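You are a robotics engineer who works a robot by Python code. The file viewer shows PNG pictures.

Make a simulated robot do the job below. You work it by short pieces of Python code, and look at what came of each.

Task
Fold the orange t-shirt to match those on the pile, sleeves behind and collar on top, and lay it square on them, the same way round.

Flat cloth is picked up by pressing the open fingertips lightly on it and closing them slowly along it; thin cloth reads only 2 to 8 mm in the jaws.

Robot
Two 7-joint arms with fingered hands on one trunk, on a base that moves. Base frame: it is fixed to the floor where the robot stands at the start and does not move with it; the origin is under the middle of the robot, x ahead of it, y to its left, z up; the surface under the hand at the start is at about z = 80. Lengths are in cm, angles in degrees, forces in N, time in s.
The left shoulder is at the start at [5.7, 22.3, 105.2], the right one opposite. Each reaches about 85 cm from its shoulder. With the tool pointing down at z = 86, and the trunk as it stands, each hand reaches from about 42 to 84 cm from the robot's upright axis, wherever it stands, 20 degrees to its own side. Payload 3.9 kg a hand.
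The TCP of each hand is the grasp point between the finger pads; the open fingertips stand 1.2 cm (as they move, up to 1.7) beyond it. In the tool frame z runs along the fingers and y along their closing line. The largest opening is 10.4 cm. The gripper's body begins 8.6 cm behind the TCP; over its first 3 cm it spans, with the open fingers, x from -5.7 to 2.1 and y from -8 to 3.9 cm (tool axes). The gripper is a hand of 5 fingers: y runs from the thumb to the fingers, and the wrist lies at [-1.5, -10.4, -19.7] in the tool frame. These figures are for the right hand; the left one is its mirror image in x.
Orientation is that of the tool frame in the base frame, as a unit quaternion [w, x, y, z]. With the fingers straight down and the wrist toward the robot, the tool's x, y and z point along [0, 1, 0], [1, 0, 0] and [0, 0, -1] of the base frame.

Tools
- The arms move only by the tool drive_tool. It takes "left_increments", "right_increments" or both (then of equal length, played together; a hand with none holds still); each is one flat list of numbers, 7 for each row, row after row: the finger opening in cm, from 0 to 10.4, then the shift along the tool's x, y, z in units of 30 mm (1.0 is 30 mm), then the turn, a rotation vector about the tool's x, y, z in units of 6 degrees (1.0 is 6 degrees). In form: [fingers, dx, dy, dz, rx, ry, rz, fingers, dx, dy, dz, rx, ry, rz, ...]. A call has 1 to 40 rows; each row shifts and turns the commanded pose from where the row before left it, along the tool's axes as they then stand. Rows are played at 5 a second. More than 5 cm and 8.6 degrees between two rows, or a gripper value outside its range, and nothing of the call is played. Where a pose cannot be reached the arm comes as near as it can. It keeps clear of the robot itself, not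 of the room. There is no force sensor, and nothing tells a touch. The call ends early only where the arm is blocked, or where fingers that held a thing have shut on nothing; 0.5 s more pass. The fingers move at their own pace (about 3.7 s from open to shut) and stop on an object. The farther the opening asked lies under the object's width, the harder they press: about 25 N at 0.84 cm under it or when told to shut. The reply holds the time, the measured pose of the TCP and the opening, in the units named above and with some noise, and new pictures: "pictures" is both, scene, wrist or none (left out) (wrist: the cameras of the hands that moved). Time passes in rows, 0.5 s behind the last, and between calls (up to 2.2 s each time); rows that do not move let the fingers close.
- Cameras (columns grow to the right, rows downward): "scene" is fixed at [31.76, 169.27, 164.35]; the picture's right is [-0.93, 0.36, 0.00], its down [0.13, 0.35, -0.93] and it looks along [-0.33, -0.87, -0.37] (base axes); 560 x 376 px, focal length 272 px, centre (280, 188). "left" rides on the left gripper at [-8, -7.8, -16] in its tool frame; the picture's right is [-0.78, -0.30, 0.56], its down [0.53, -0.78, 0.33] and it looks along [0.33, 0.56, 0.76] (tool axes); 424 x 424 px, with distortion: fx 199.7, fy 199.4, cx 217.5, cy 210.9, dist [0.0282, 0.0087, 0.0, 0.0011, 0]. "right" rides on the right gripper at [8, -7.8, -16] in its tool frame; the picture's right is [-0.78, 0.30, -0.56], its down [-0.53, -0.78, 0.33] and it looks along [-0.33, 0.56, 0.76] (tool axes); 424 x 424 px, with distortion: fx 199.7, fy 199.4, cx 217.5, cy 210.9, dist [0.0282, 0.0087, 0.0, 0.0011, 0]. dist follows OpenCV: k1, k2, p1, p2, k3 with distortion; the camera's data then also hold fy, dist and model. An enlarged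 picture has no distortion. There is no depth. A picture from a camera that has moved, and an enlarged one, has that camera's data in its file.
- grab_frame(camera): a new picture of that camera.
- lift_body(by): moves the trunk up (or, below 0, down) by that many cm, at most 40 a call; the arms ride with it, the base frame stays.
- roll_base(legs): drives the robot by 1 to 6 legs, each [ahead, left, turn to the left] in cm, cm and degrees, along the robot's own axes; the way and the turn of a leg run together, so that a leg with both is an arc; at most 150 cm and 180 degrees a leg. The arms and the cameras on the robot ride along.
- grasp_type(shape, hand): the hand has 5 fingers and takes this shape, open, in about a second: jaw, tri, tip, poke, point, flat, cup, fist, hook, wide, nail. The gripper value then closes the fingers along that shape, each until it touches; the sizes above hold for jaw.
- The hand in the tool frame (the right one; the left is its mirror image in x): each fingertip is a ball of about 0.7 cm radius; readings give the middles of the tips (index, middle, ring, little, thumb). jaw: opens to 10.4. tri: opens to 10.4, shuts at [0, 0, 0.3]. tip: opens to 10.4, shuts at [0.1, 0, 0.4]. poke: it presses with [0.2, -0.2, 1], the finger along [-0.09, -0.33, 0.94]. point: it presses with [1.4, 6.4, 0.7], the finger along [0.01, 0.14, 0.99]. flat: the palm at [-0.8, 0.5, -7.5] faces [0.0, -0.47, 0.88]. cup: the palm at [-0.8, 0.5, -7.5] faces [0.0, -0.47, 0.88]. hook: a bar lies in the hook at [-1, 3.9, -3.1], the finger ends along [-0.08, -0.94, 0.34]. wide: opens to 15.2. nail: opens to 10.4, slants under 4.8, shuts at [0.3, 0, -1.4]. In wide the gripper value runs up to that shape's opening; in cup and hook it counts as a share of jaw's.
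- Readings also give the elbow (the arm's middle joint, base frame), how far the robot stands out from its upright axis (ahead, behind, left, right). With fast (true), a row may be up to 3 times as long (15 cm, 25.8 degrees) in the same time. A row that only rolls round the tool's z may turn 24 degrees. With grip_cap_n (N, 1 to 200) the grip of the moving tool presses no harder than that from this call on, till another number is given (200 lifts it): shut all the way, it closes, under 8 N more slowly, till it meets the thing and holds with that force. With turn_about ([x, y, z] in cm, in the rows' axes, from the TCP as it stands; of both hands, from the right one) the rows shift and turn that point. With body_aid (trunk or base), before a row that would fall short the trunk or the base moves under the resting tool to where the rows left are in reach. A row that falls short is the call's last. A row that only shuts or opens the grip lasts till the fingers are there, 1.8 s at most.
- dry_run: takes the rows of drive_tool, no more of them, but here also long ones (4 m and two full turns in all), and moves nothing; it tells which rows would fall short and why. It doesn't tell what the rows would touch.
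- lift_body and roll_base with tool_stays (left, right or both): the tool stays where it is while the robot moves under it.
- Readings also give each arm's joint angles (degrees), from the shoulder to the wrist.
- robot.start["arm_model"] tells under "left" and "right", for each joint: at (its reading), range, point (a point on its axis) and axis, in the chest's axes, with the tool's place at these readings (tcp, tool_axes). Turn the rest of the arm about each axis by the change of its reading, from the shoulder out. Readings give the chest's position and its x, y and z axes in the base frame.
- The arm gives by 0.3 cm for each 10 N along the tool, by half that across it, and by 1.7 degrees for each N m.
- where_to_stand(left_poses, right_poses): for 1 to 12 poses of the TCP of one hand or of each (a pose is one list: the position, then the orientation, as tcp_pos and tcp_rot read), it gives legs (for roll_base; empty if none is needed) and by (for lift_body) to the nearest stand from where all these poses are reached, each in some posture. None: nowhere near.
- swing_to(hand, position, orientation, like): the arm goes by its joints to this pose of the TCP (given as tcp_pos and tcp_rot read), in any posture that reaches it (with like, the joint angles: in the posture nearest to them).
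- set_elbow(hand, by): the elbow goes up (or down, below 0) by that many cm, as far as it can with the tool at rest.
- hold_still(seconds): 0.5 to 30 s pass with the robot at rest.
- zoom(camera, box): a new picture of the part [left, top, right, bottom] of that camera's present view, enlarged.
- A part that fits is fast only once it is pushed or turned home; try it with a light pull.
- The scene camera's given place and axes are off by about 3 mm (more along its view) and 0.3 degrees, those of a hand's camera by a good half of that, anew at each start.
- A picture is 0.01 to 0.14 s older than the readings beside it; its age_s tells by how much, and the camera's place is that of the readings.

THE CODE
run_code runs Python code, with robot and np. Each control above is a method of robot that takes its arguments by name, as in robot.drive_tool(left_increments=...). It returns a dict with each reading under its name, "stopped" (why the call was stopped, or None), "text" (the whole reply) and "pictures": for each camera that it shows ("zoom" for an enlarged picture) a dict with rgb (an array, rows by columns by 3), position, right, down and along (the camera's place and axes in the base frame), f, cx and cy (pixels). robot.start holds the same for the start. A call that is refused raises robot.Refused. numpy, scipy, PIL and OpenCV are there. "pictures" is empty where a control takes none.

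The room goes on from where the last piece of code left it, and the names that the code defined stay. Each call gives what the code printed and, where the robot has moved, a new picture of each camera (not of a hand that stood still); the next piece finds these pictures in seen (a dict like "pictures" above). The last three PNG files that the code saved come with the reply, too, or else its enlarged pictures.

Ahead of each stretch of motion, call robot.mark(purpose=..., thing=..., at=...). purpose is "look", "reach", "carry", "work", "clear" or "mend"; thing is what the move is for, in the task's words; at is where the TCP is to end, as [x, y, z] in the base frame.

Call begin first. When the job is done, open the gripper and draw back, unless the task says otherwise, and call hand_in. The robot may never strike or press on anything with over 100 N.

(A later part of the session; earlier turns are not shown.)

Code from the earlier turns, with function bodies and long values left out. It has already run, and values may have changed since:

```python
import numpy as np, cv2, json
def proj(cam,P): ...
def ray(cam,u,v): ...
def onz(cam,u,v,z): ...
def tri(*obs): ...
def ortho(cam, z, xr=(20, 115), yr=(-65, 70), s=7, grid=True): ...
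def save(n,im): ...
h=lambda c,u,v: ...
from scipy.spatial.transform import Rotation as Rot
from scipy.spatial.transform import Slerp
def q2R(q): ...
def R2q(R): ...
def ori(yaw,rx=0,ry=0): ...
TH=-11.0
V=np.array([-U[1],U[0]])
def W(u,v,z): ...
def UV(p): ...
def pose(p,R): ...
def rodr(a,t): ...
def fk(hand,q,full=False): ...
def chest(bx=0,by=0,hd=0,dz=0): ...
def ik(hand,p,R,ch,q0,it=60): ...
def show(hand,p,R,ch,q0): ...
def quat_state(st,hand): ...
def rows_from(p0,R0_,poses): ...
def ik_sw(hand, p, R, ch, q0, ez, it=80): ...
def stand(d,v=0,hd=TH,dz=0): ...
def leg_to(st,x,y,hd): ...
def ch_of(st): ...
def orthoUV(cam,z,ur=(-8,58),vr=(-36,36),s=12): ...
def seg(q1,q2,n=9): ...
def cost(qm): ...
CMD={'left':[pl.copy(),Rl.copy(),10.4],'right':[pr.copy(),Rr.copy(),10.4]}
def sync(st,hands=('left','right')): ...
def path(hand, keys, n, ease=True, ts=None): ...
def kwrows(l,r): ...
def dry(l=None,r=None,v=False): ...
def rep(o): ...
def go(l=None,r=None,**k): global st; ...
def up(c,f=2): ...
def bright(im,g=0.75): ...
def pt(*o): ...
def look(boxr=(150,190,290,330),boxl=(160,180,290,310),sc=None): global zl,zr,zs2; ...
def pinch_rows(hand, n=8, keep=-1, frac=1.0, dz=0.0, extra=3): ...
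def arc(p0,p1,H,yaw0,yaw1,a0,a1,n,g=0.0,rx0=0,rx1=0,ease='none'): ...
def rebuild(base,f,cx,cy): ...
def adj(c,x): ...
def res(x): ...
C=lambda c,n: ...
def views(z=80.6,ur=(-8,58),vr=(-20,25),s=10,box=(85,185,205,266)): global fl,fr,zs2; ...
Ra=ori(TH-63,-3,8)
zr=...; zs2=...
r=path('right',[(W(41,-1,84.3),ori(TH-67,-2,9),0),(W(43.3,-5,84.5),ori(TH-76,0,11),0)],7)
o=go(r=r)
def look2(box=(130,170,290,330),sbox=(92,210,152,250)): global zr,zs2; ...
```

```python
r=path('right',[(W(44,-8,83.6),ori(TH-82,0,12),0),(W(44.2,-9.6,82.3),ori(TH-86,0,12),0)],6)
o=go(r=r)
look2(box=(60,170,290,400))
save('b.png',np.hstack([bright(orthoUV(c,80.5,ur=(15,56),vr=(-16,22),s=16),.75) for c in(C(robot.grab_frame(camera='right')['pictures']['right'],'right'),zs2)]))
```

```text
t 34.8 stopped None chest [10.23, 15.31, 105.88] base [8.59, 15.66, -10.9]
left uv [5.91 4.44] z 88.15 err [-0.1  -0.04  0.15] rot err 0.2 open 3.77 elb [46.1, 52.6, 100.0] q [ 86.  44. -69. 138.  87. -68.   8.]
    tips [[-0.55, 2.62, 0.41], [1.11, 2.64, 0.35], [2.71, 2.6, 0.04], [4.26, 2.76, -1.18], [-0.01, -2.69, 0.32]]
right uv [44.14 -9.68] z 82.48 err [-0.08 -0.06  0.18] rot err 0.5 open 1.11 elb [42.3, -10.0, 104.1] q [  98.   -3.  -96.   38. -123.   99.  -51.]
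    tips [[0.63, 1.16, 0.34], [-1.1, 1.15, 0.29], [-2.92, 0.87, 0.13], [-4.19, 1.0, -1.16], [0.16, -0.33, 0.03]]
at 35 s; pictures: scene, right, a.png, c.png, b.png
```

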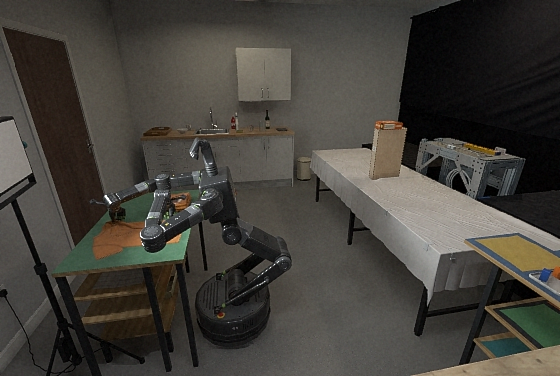

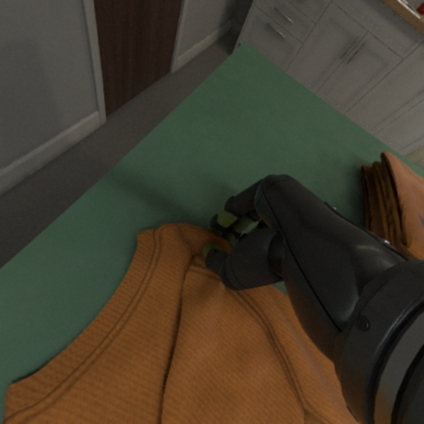

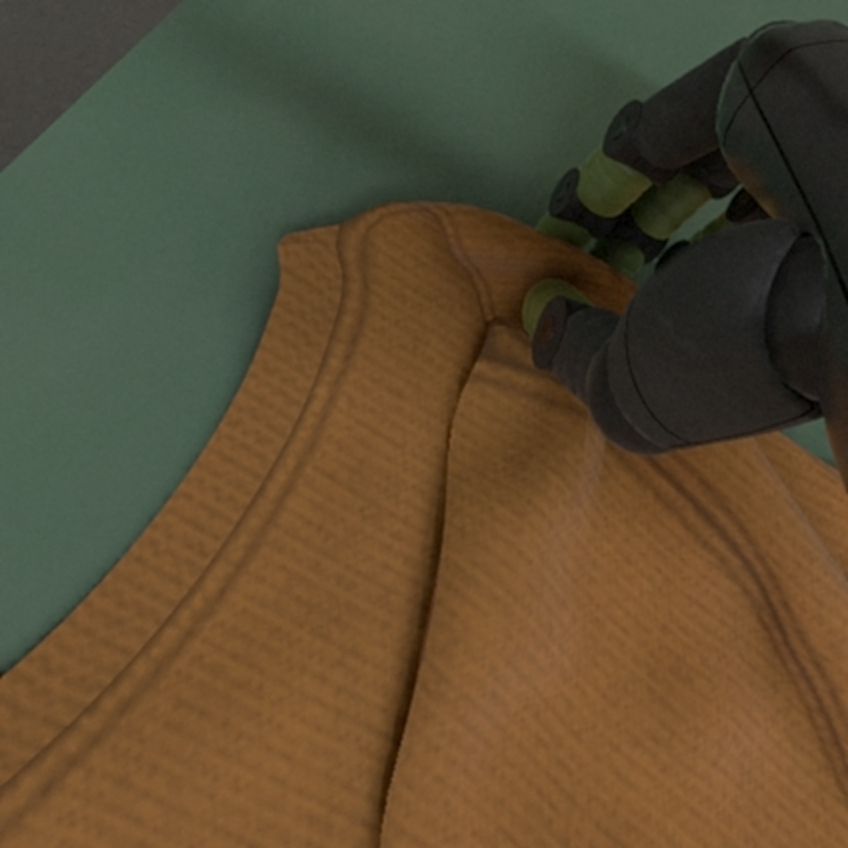

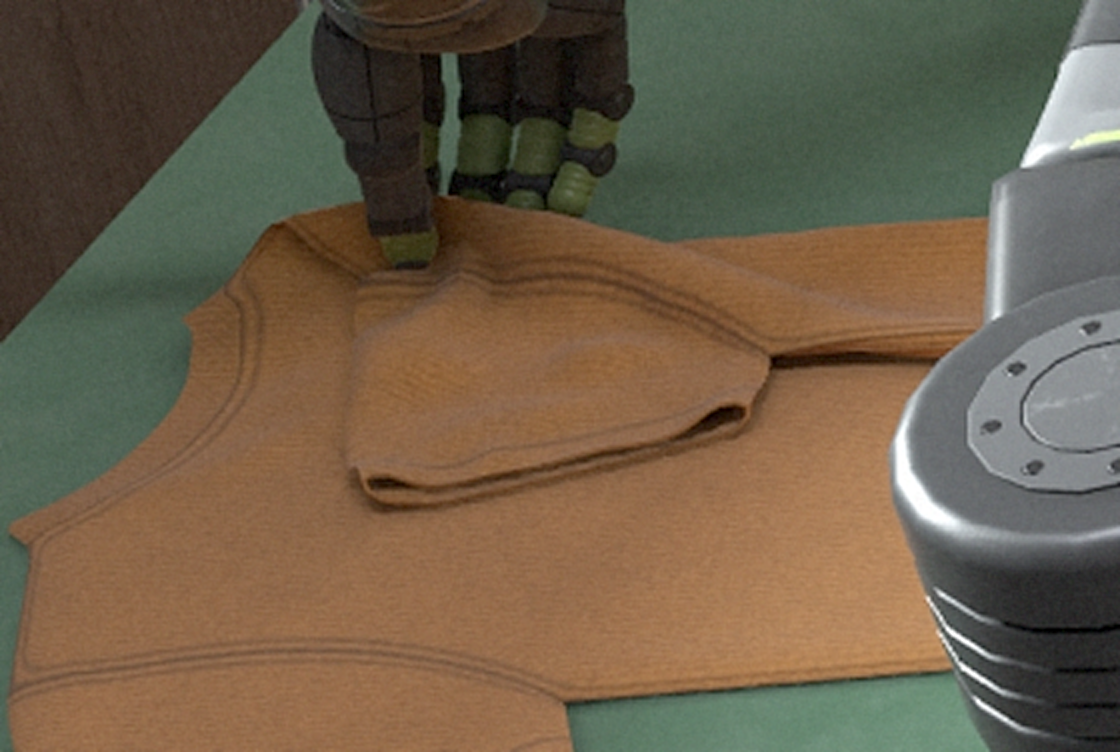

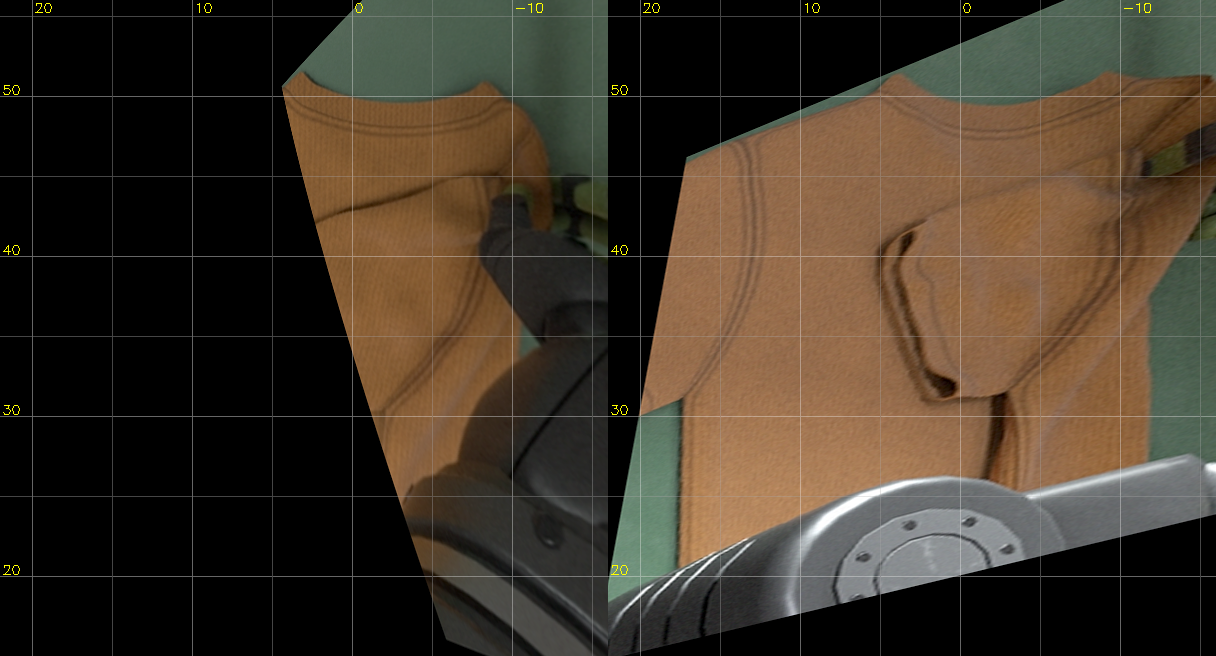

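```python
def oriw(yaw,tx=0,ry=0):
    # lean by ry first, then tip about the level axis across the closing line
    Rb=ori(yaw);return Rot.from_rotvec(Rb[:,0]*np.radians(tx)).as_matrix()@ori(yaw,0,ry)
Rt=oriw(TH-88,38,6)
p1=W(44.2,-10.0,82.35)
r=path('right',[(p1,Rt,0)],7)
r2=[(p1-Rt[:,1]*g/2*0.9,Rt,g) for g in(1.5,2.0,2.6,3.0)]
p2=r2[-1][0]
r3=[(p2+np.array([0,0,z])+np.r_[-V*z*0.3,0],Rt,3.0) for z in(0.5,1.5,3,4.5)]
o=dry(r=r+r2+r3,v=True)
```

```text
right_increments max step 1.6 cm 7.2 deg
every row is in reach
right fingertips at the last pose, as now bent (base frame): [[74.1, -9.1, 86.9], [72.5, -8.7, 86.7], [70.8, -8.2, 87.0], [69.2, -8.8, 87.8], [73.8, -7.9, 88.1]]
at 35 s; pictures: scene
```

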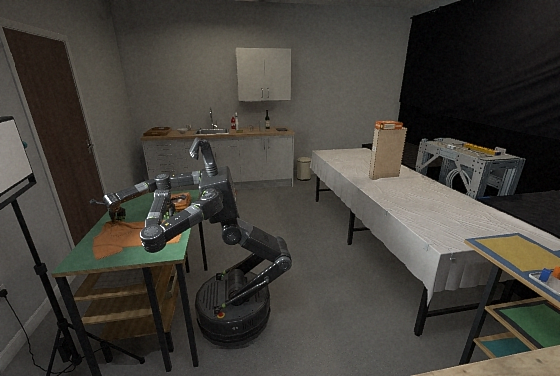

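```python
r2=[(p1-Rt[:,1]*(g-1.1)*0.5,Rt,g) for g in(1.5,2.0,2.6,3.0,3.0)]
p2=r2[-1][0]
r3=[(p2+np.r_[-V*a,z],Rt,3.0) for a,z in((0.7,0.3),(1.7,0.9),(2.8,2.0),(3.6,3.6),(4,5.5))]
o=go(r=r+r2+r3)
look2(box=(60,170,290,400))
save('b.png',np.hstack([bright(orthoUV(c,80.5,ur=(15,56),vr=(-16,22),s=16),.75) for c in(C(robot.grab_frame(camera='right')['pictures']['right'],'right'),zs2)]))
```

```text
t 38.8 stopped None chest [10.22, 15.23, 105.88] base [8.59, 15.66, -10.9]
left uv [5.89 4.33] z 88.14 err [-0.14 -0.14  0.14] rot err 0.1 open 3.77 elb [46.1, 52.6, 100.0] q [ 86.  44. -69. 138.  87. -68.   8.]
    tips [[-0.55, 2.62, 0.41], [1.11, 2.64, 0.35], [2.71, 2.6, 0.04], [4.26, 2.76, -1.18], [-0.01, -2.69, 0.32]]
right uv [ 44.12 -13.41] z 88.58 err [-0.08 -0.14  0.15] rot err 0.3 open 3.03 elb [39.5, -20.9, 105.7] q [  99.   17.  -76.   45. -102.   95.  -61.]
    tips [[0.56, 2.22, 0.47], [-1.07, 2.16, 0.36], [-2.77, 2.35, -0.03], [-4.24, 2.5, -1.22], [0.01, -2.28, 0.23]]
at 39 s; pictures: scene, right, a.png, c.png, b.png
```

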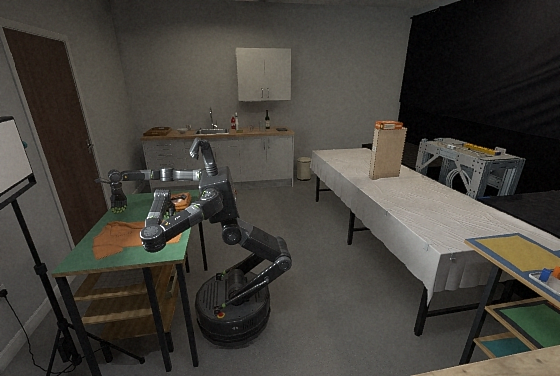

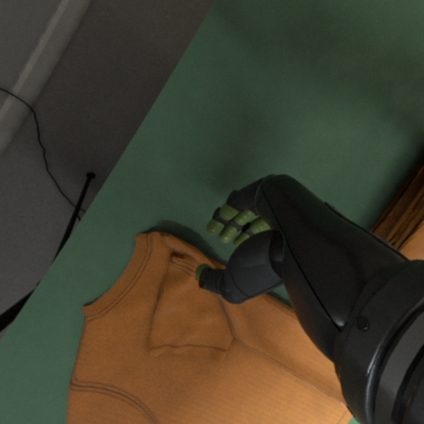

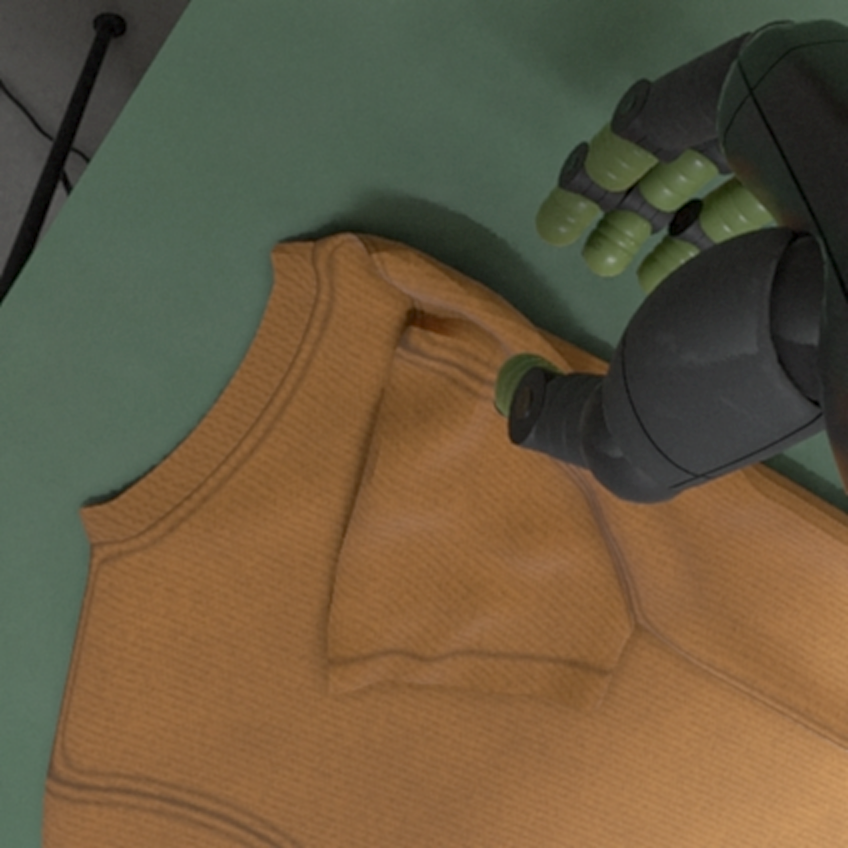

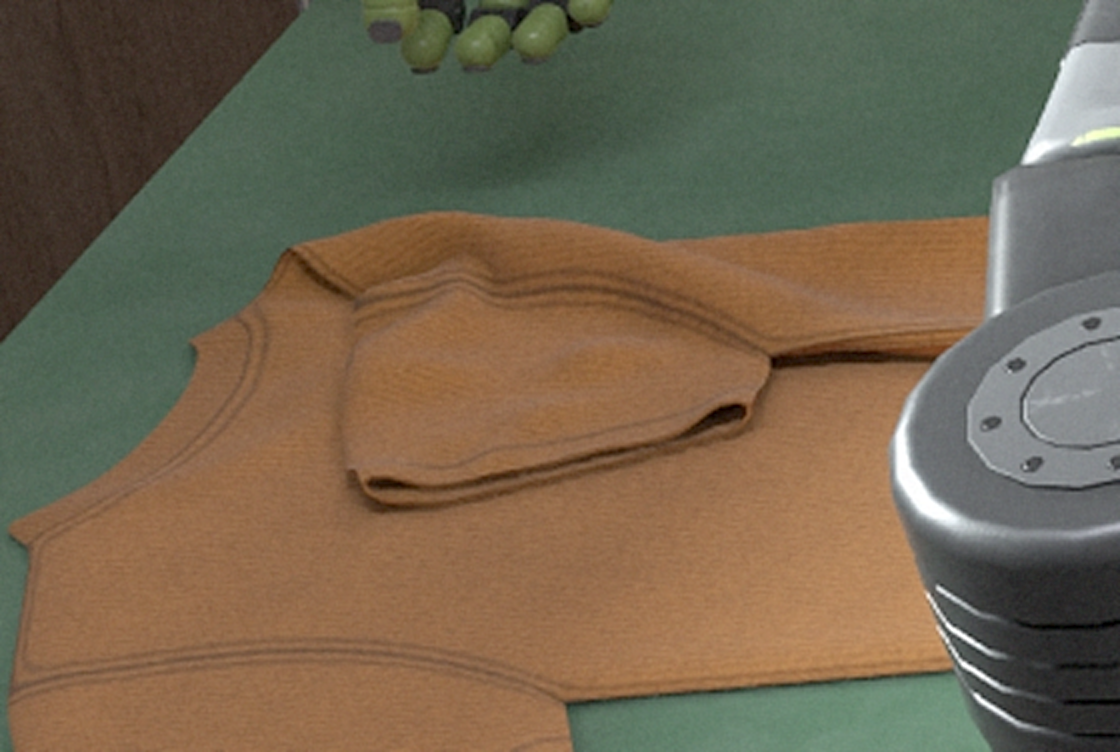

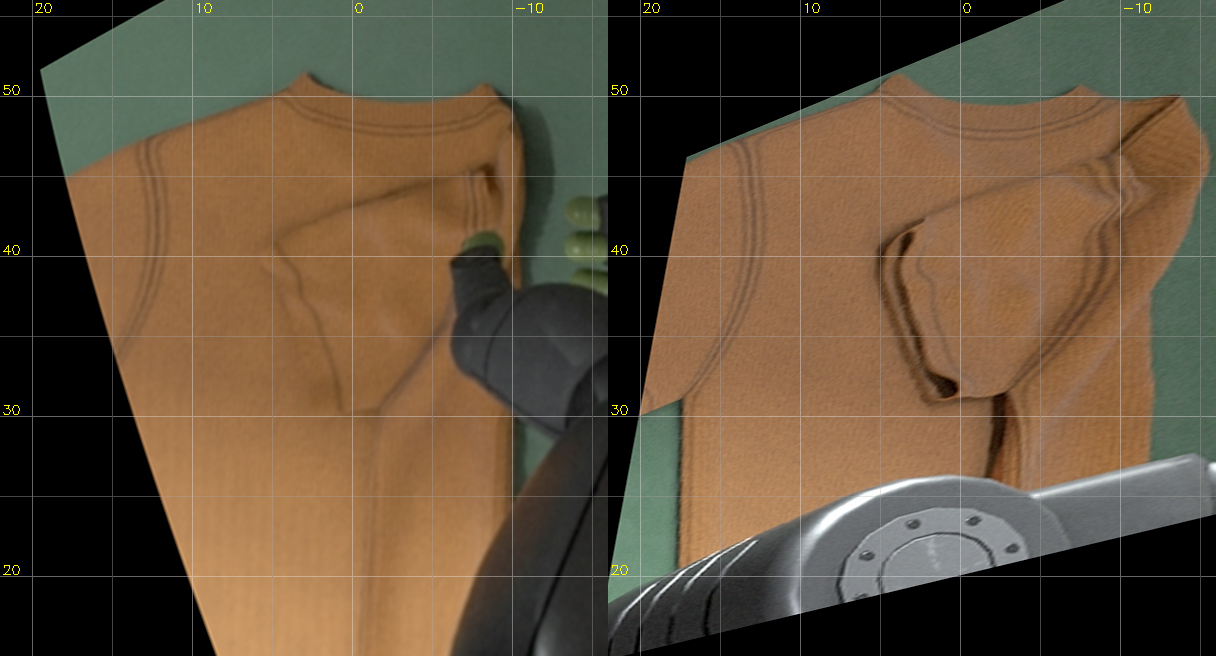

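```python
views(z=80.35,vr=(-16,34),s=9)
zl=C(robot.zoom(camera='left',box=[230,230,424,424])['pictures']['zoom'],'left');save('a.png',up(zl))
```

```text
at 39 s; pictures: c.png, b.png, a.png
```

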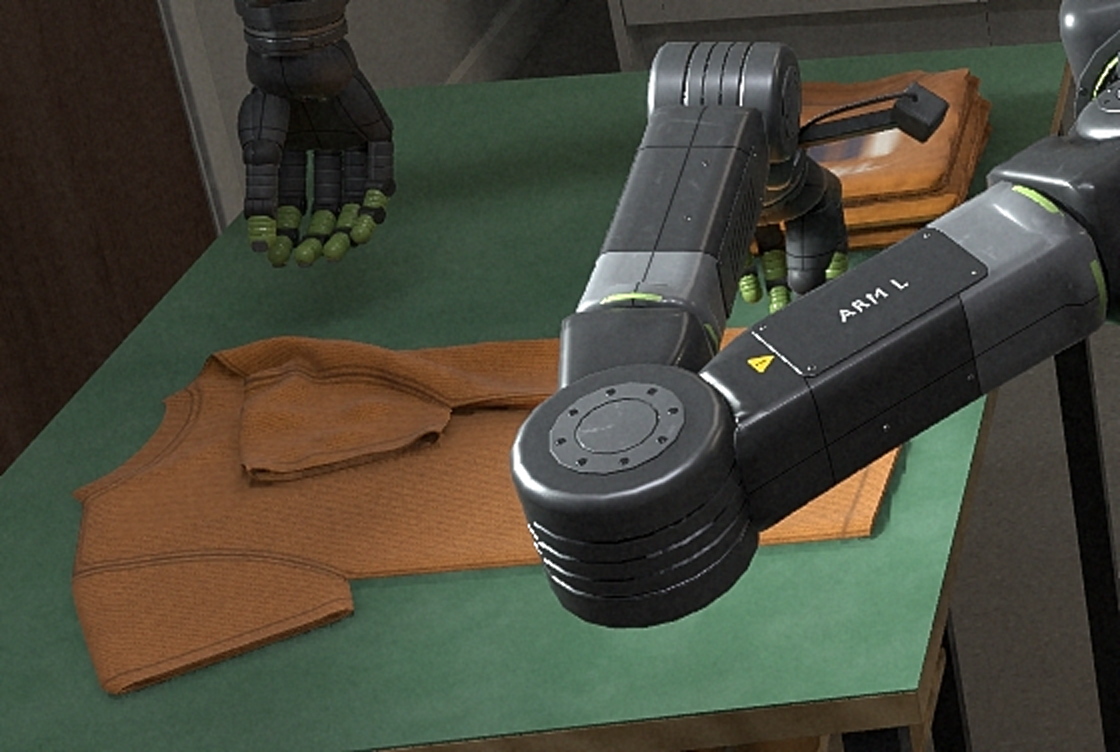

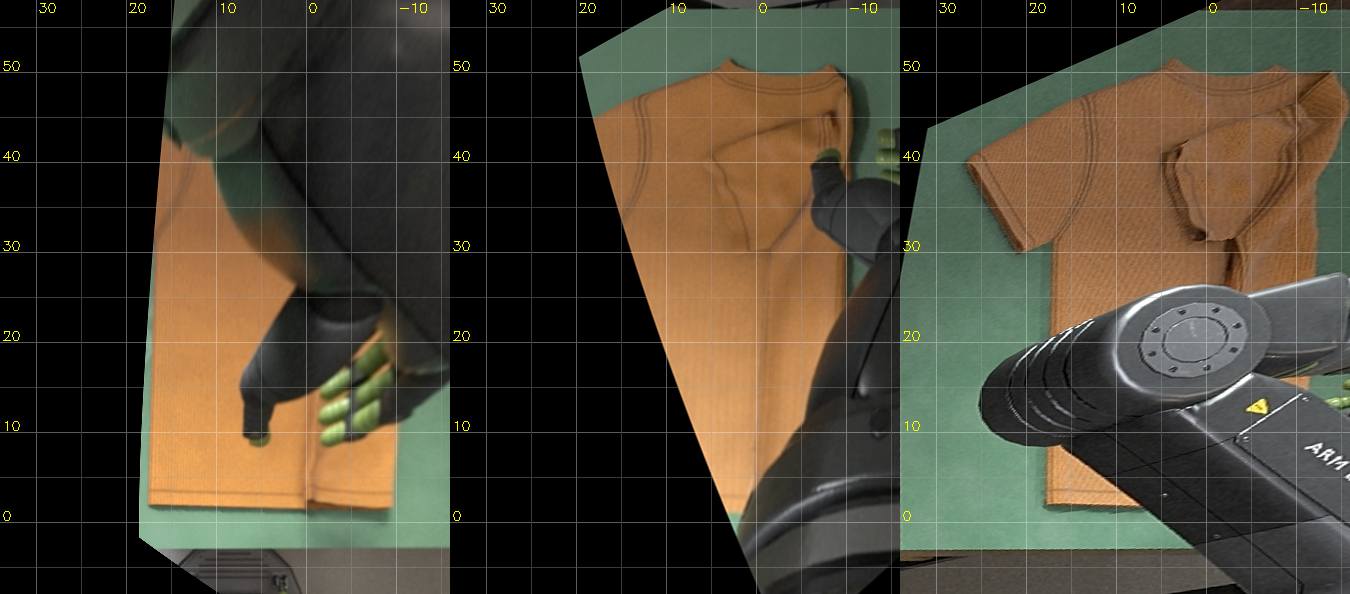

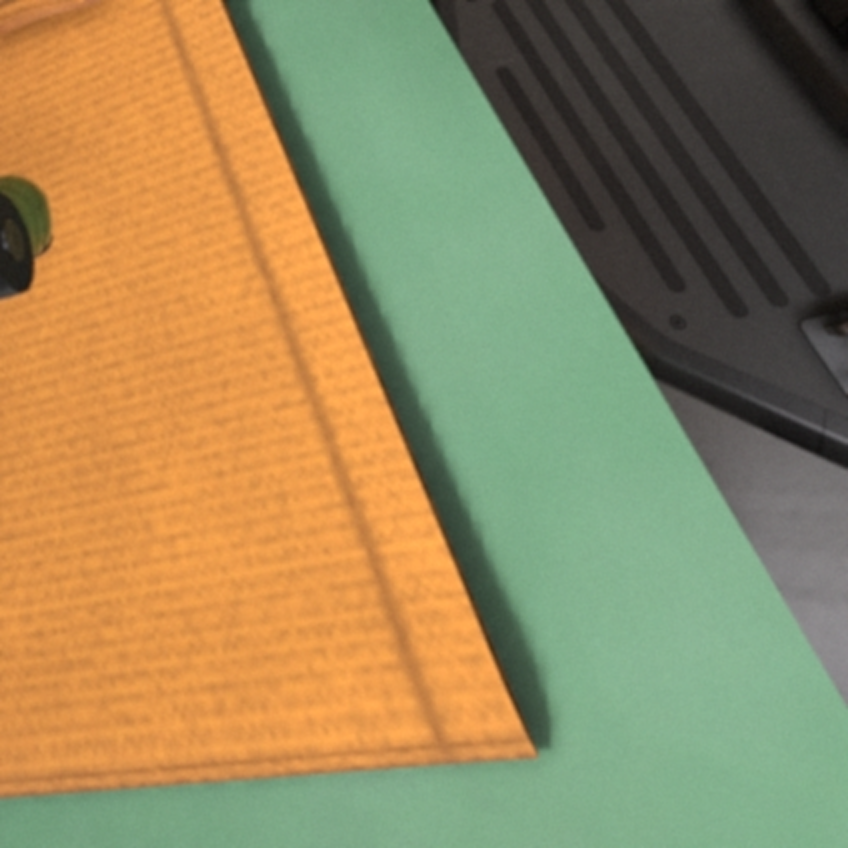

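```python
gL=(38.05,23.15);gR=(4.0,15.9)
N=30
l=path('left',[(W(24,17,91),ori(TH-70),3.4),(W(*gL,83.3),ori(TH-61),3.2)],20);l=l+[l[-1]]*(N-20)
r=path('right',[(W(33,-10,93),ori(TH-35),3.2),(W(16,2,92),ori(TH+35),3.2),(W(*gR,83.3),ori(TH+88),3.2)],N)
o=dry(l,r)
def arc2(p0,p1,H,Rs,a0,a1,n,g=0.0,ease='none'):
    sl=Slerp(np.array([k for k,_ in Rs])/180,Rot.from_matrix(np.array([R for _,R in Rs])));out=[]
    for i in range(1,n+1):
        s=i/n
        if ease=='in': s=0.5*s+0.5*s*s
        if ease=='out': s=1.5*s-0.5*s*s
        if ease=='both': s=0.5*s+0.5*(0.5-0.5*np.cos(np.pi*s))
        a=np.radians(a0+(a1-a0)*s);f=(1-np.cos(a))/2
        out.append((p0+(p1-p0)*f+np.array([0,0,H*np.sin(a)]),sl(min(a/np.pi,1)).as_matrix(),g))
    return out
RsL=[(0,ori(TH-61)),(90,oriw(TH-82,5,-6)),(180,oriw(TH-105,35,-14))]
RsR=[(0,ori(TH+88)),(90,ori(TH+88)),(180,oriw(TH+88,-22,0))]
lf=arc2(W(38.7,22,80.9),W(37.6,-3.2,83),11,RsL,0,180,8);rf=arc2(W(4,14.7,80.9),W(4,4.9,82.4),4.2,RsR,0,180,8)
o=dry(l[1::2]+[(W(*gL,80.9),ori(TH-61),3.2)]+lf,r[1::2]+[(W(*gR,80.9),ori(TH+88),3.2)]+rf)
print(UV(lf[-1][0]+lf[-1][1]@np.array([1.5,-10.4,-19.7])))
```

```text
left_increments max step 2.4 cm 1.7 deg
right_increments max step 2.7 cm 8.3 deg
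every row is in reach
left_increments max step 5.0 cm 9.2 deg
right_increments max step 5.3 cm 16.6 deg
left hand would fall short: row 22, 23, 24 (row 22: the arm is stretched; short by 2.3 cm and 5.0 degrees; no clear posture reaches the last pose from here; it does with the base 10.0 cm ahead and 0.0 to the left and the trunk moved by -15.0; with body_aid the robot looks for a place from which the rows are in reach)
[43.03 -6.97]
at 39 s; pictures: scene
```

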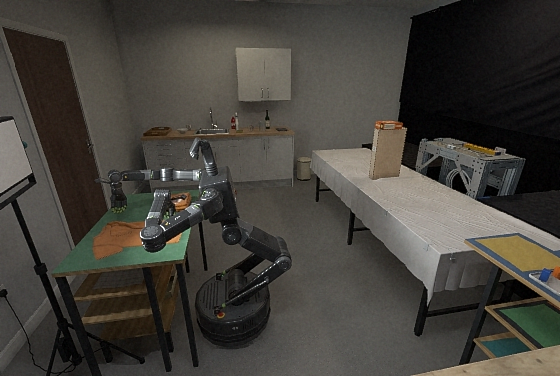

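```python
RsL=[(0,ori(TH-61)),(90,oriw(TH-82,5,8)),(180,oriw(TH-105,35,18))]
lf=arc2(W(38.7,22,80.9),W(37.6,-3.2,83),11,RsL,0,180,8)
o=dry(l[1::2]+[(W(*gL,80.9),ori(TH-61),3.2)]+lf,r[1::2]+[(W(*gR,80.9),ori(TH+88),3.2)]+rf)
if 'every row' in o['text']:
    robot.mark(purpose='reach',thing='left sleeve and hem corner of the orange t-shirt',at=[float(a) for a in W(*gL,81)])
    o=go(l,r)
    zr=C(robot.zoom(camera='right',box=[140,170,290,320])['pictures']['zoom'],'right')
    zl=C(robot.zoom(camera='left',box=[150,170,300,320])['pictures']['zoom'],'left')
    save('a.png',bright(up(zl),.85));save('b.png',bright(up(zr),.85))
```

```text
left_increments max step 5.0 cm 10.2 deg
right_increments max step 5.3 cm 16.6 deg
every row is in reach
t 45.4 stopped None chest [10.26, 15.36, 105.8] base [8.59, 15.66, -10.9]
left uv [37.93 23.05] z 83.37 err [-0.14 -0.07  0.07] rot err 0.2 open 3.26 elb [46.4, 51.8, 98.9] q [ 83.  42. -64.  70.  96. -70. -39.]
    tips [[-0.61, 2.32, 0.42], [1.15, 2.24, 0.39], [2.75, 2.37, 0.01], [4.3, 2.55, -1.19], [0.07, -2.38, 0.28]]
right uv [ 3.87 15.72] z 83.48 err [-0.16 -0.15  0.18] rot err 0.3 open 3.18 elb [41.3, -15.7, 102.8] q [  95.    7.  -90.  118. -110.   58. -153.]
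    tips [[0.62, 2.26, 0.38], [-1.1, 2.31, 0.44], [-2.81, 2.44, -0.01], [-4.33, 2.45, -1.21], [0.01, -2.28, 0.23]]
at 45 s; pictures: scene, right, left, a.png, b.png
```

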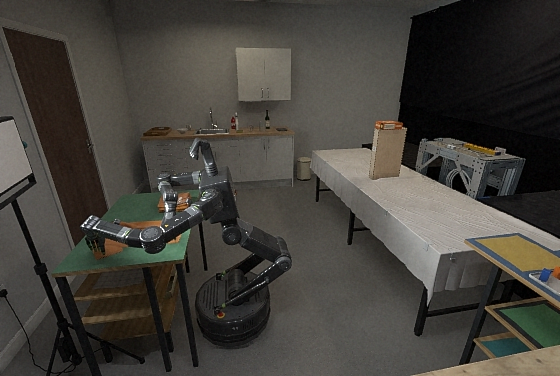

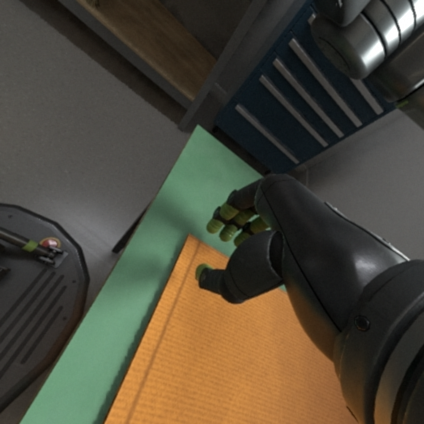

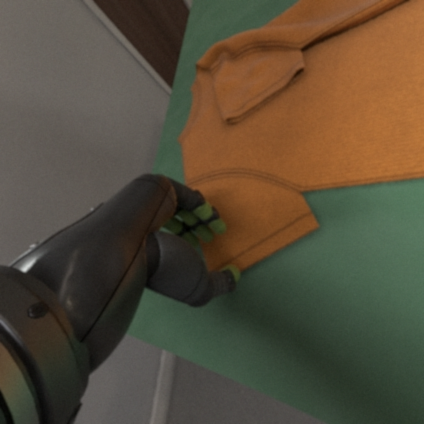

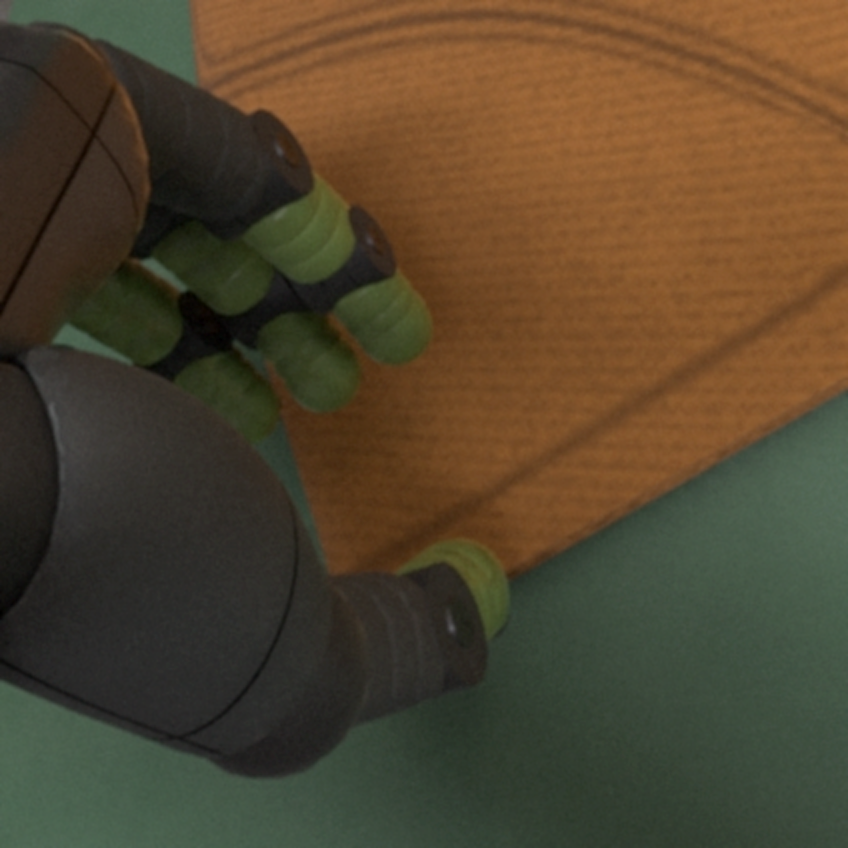

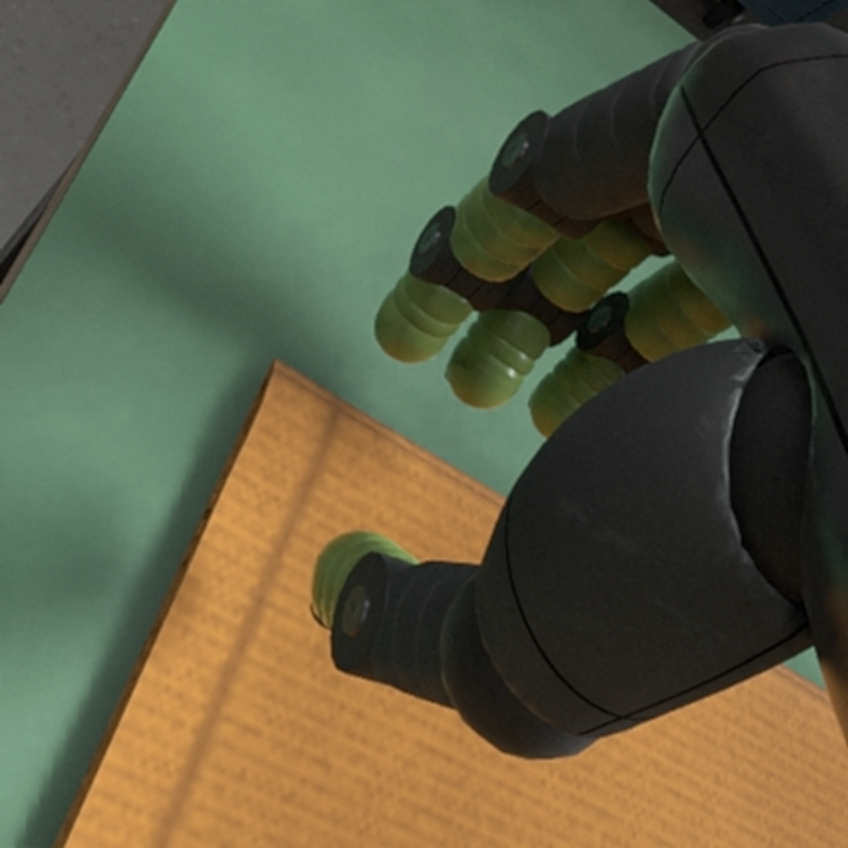

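```python
def uvz(c,u,v,z,f=2): return UV(onz(c,u/f,v/f,z))
print('cuff',uvz(zl,510,578,80.5),uvz(zl,848,388,80.5),'top edge',uvz(zl,330,570,80.3),uvz(zl,283,410,80.3))
print('hem',uvz(zr,276,360,80.3),uvz(zr,505,495,80.3),uvz(zr,824,688,80.3))
views(z=80.4,vr=(-16,30),s=10)
```

```text
cuff [37.13 24.73] [31.34 21.36] top edge [41.29 24.87] [43.11 21.62]
hem [ 1.94 17.4 ] [ 7.78 17.29] [17.91 16.98]
at 45 s; pictures: c.png, b.png
```

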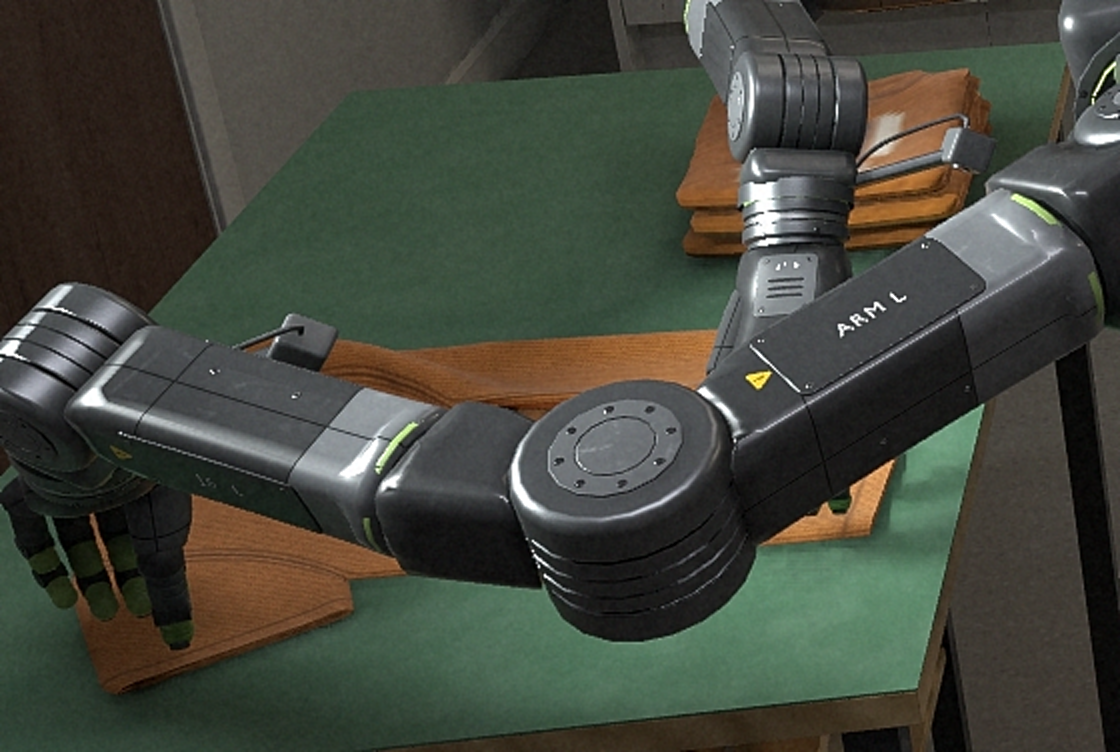

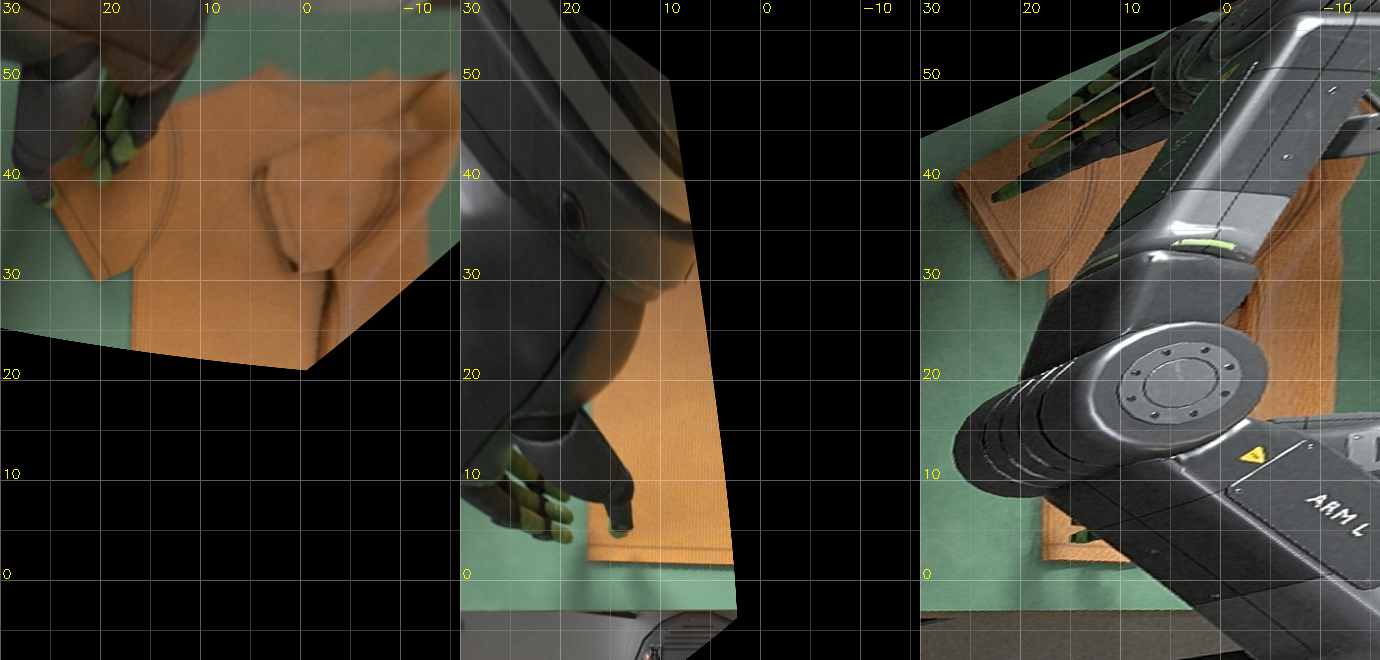

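```python
Ra=ori(TH-61,-4,0)
l=path('left',[(W(37.95,23.3,80.92),Ra,3.2)],5);r=path('right',[(W(4.0,15.9,80.88),ori(TH+88),3.2)],5)
o=go(l,r,grip_cap_n=18)
robot.mark(purpose='work',thing='fold the left side and sleeve of the orange t-shirt',at=[float(a) for a in W(37.6,-3.2,83)])
o=go(pinch_rows('left',6,keep=1,frac=0.6),pinch_rows('right',6,keep=-1,frac=0.8))
zr=C(robot.zoom(camera='right',box=[140,170,290,320])['pictures']['zoom'],'right')
zl=C(robot.zoom(camera='left',box=[150,170,300,320])['pictures']['zoom'],'left')
save('a.png',np.hstack([bright(up(zl,1.5),.85),bright(up(zr,1.5),.85)]))
```

```text
t 46.8 stopped None chest [10.13, 15.36, 105.82] base [8.59, 15.66, -10.9]
left uv [37.82 23.26] z 81.39 err [-0.14 -0.01  0.47] rot err 0.2 open 3.29 elb [45.4, 52.7, 97.3] q [ 79.  43. -62.  71.  98. -65. -42.]
    tips [[-0.61, 2.32, 0.42], [1.15, 2.24, 0.39], [2.75, 2.37, 0.01], [4.3, 2.55, -1.19], [0.07, -2.38, 0.28]]
right uv [ 3.86 15.75] z 81.24 err [-0.17 -0.12  0.36] rot err 0.3 open 3.29 elb [41.1, -15.7, 101.3] q [  93.    7.  -93.  117. -113.   56. -153.]
    tips [[0.62, 2.26, 0.38], [-1.1, 2.31, 0.44], [-2.81, 2.44, -0.01], [-4.33, 2.45, -1.21], [0.02, -2.33, 0.22]]
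t 49.1 stopped None chest [10.16, 15.36, 105.8] base [8.59, 15.66, -10.9]
left uv [38.28 22.41] z 81.25 err [-0.14 -0.03  0.26] rot err 0.3 open 0.85 elb [45.8, 52.0, 97.2] q [ 79.  42. -62.  70.  98. -65. -42.]
    tips [[-0.55, 1.22, 0.39], [1.02, 0.78, 0.18], [2.72, 0.71, 0.03], [4.28, 0.89, -1.19], [-0.18, -0.23, -0.16]]
right uv [ 3.74 14.53] z 81.32 err [-0.23 -0.05  0.44] rot err 0.3 open 0.0 elb [40.8, -16.9, 101.4] q [  93.   10.  -93.  120. -113.   56. -153.]
    tips [[0.27, 0.31, 0.35], [-1.09, 0.42, 0.5], [-2.8, 0.01, 0.11], [-4.25, 0.18, -1.21], [-0.18, -1.07, 0.29]]
at 49 s; pictures: scene, right, left, a.png
```

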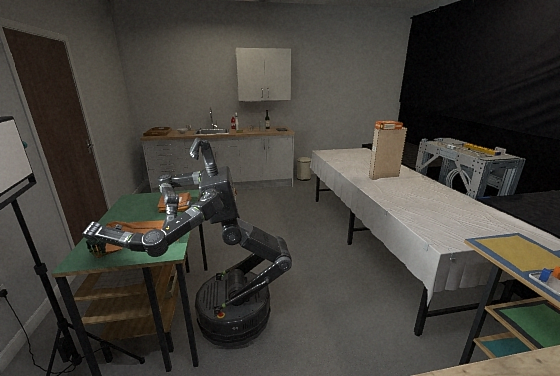

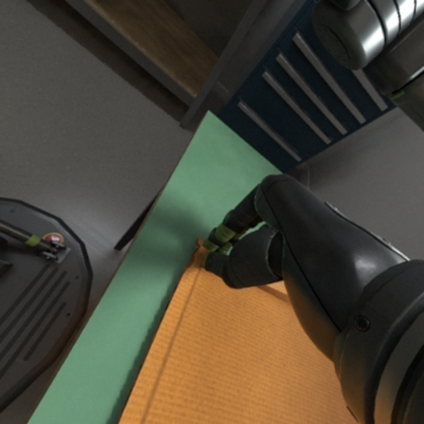

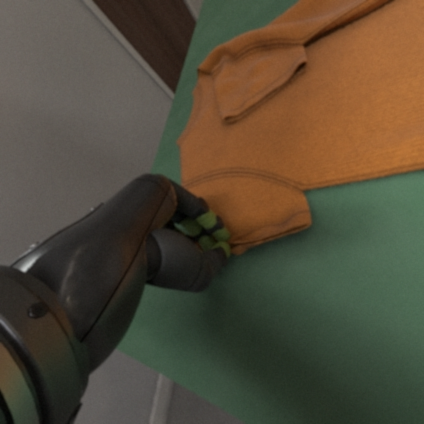

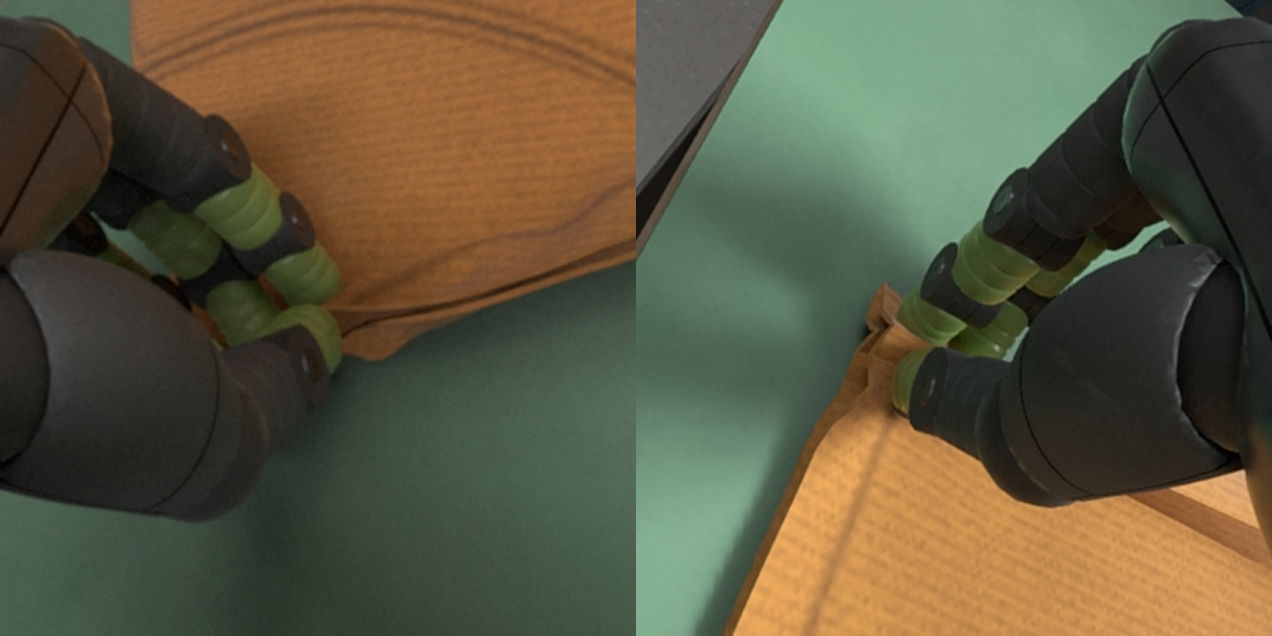

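```python
pL0=CMD['left'][0].copy();pR0=CMD['right'][0].copy()
pL1=W(37.4,-3.6,83.1);pR1=W(3.7,5.4,82.4)
RsL=[(0,Ra),(90,oriw(TH-82,5,8)),(180,oriw(TH-105,35,18))]
l=arc2(pL0,pL1,10.8,RsL,0,80,10,ease='in');r=arc2(pR0,pR1,4.0,RsR,0,80,10,ease='in')
o=go(l,r)
zr=C(robot.zoom(camera='right',box=[140,170,290,320])['pictures']['zoom'],'right')
zl=C(robot.zoom(camera='left',box=[150,170,300,320])['pictures']['zoom'],'left')
save('a.png',np.hstack([bright(up(zl,1.5),.85),bright(up(zr,1.5),.85)]))
zs2=robot.zoom(camera='scene',box=[85,185,205,266])['pictures']['zoom'];save('c.png',up(zs2))
```

```text
t 51.8 stopped None chest [10.28, 15.25, 105.75] base [8.59, 15.66, -10.9]
left uv [37.88 11.59] z 92.60 err [-0.13 -0.08  0.1 ] rot err 0.3 open 0.55 elb [50.0, 44.0, 104.1] q [ 96.  28. -67.  68.  95. -79. -43.]
    tips [[-0.72, 1.24, 0.46], [1.08, 0.63, 0.29], [2.73, 0.49, -0.04], [4.13, 0.56, -1.19], [-0.25, -0.15, -0.09]]
right uv [ 3.7 10.6] z 85.62 err [-0.19 -0.18  0.17] rot err 0.3 open 0.0 elb [39.6, -20.6, 104.1] q [  98.   16.  -88.  126. -106.   58. -154.]
    tips [[0.27, 0.31, 0.35], [-1.09, 0.42, 0.5], [-2.8, 0.01, 0.11], [-4.25, 0.18, -1.21], [-0.18, -1.07, 0.29]]
at 52 s; pictures: scene, right, left, a.png, c.png
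```

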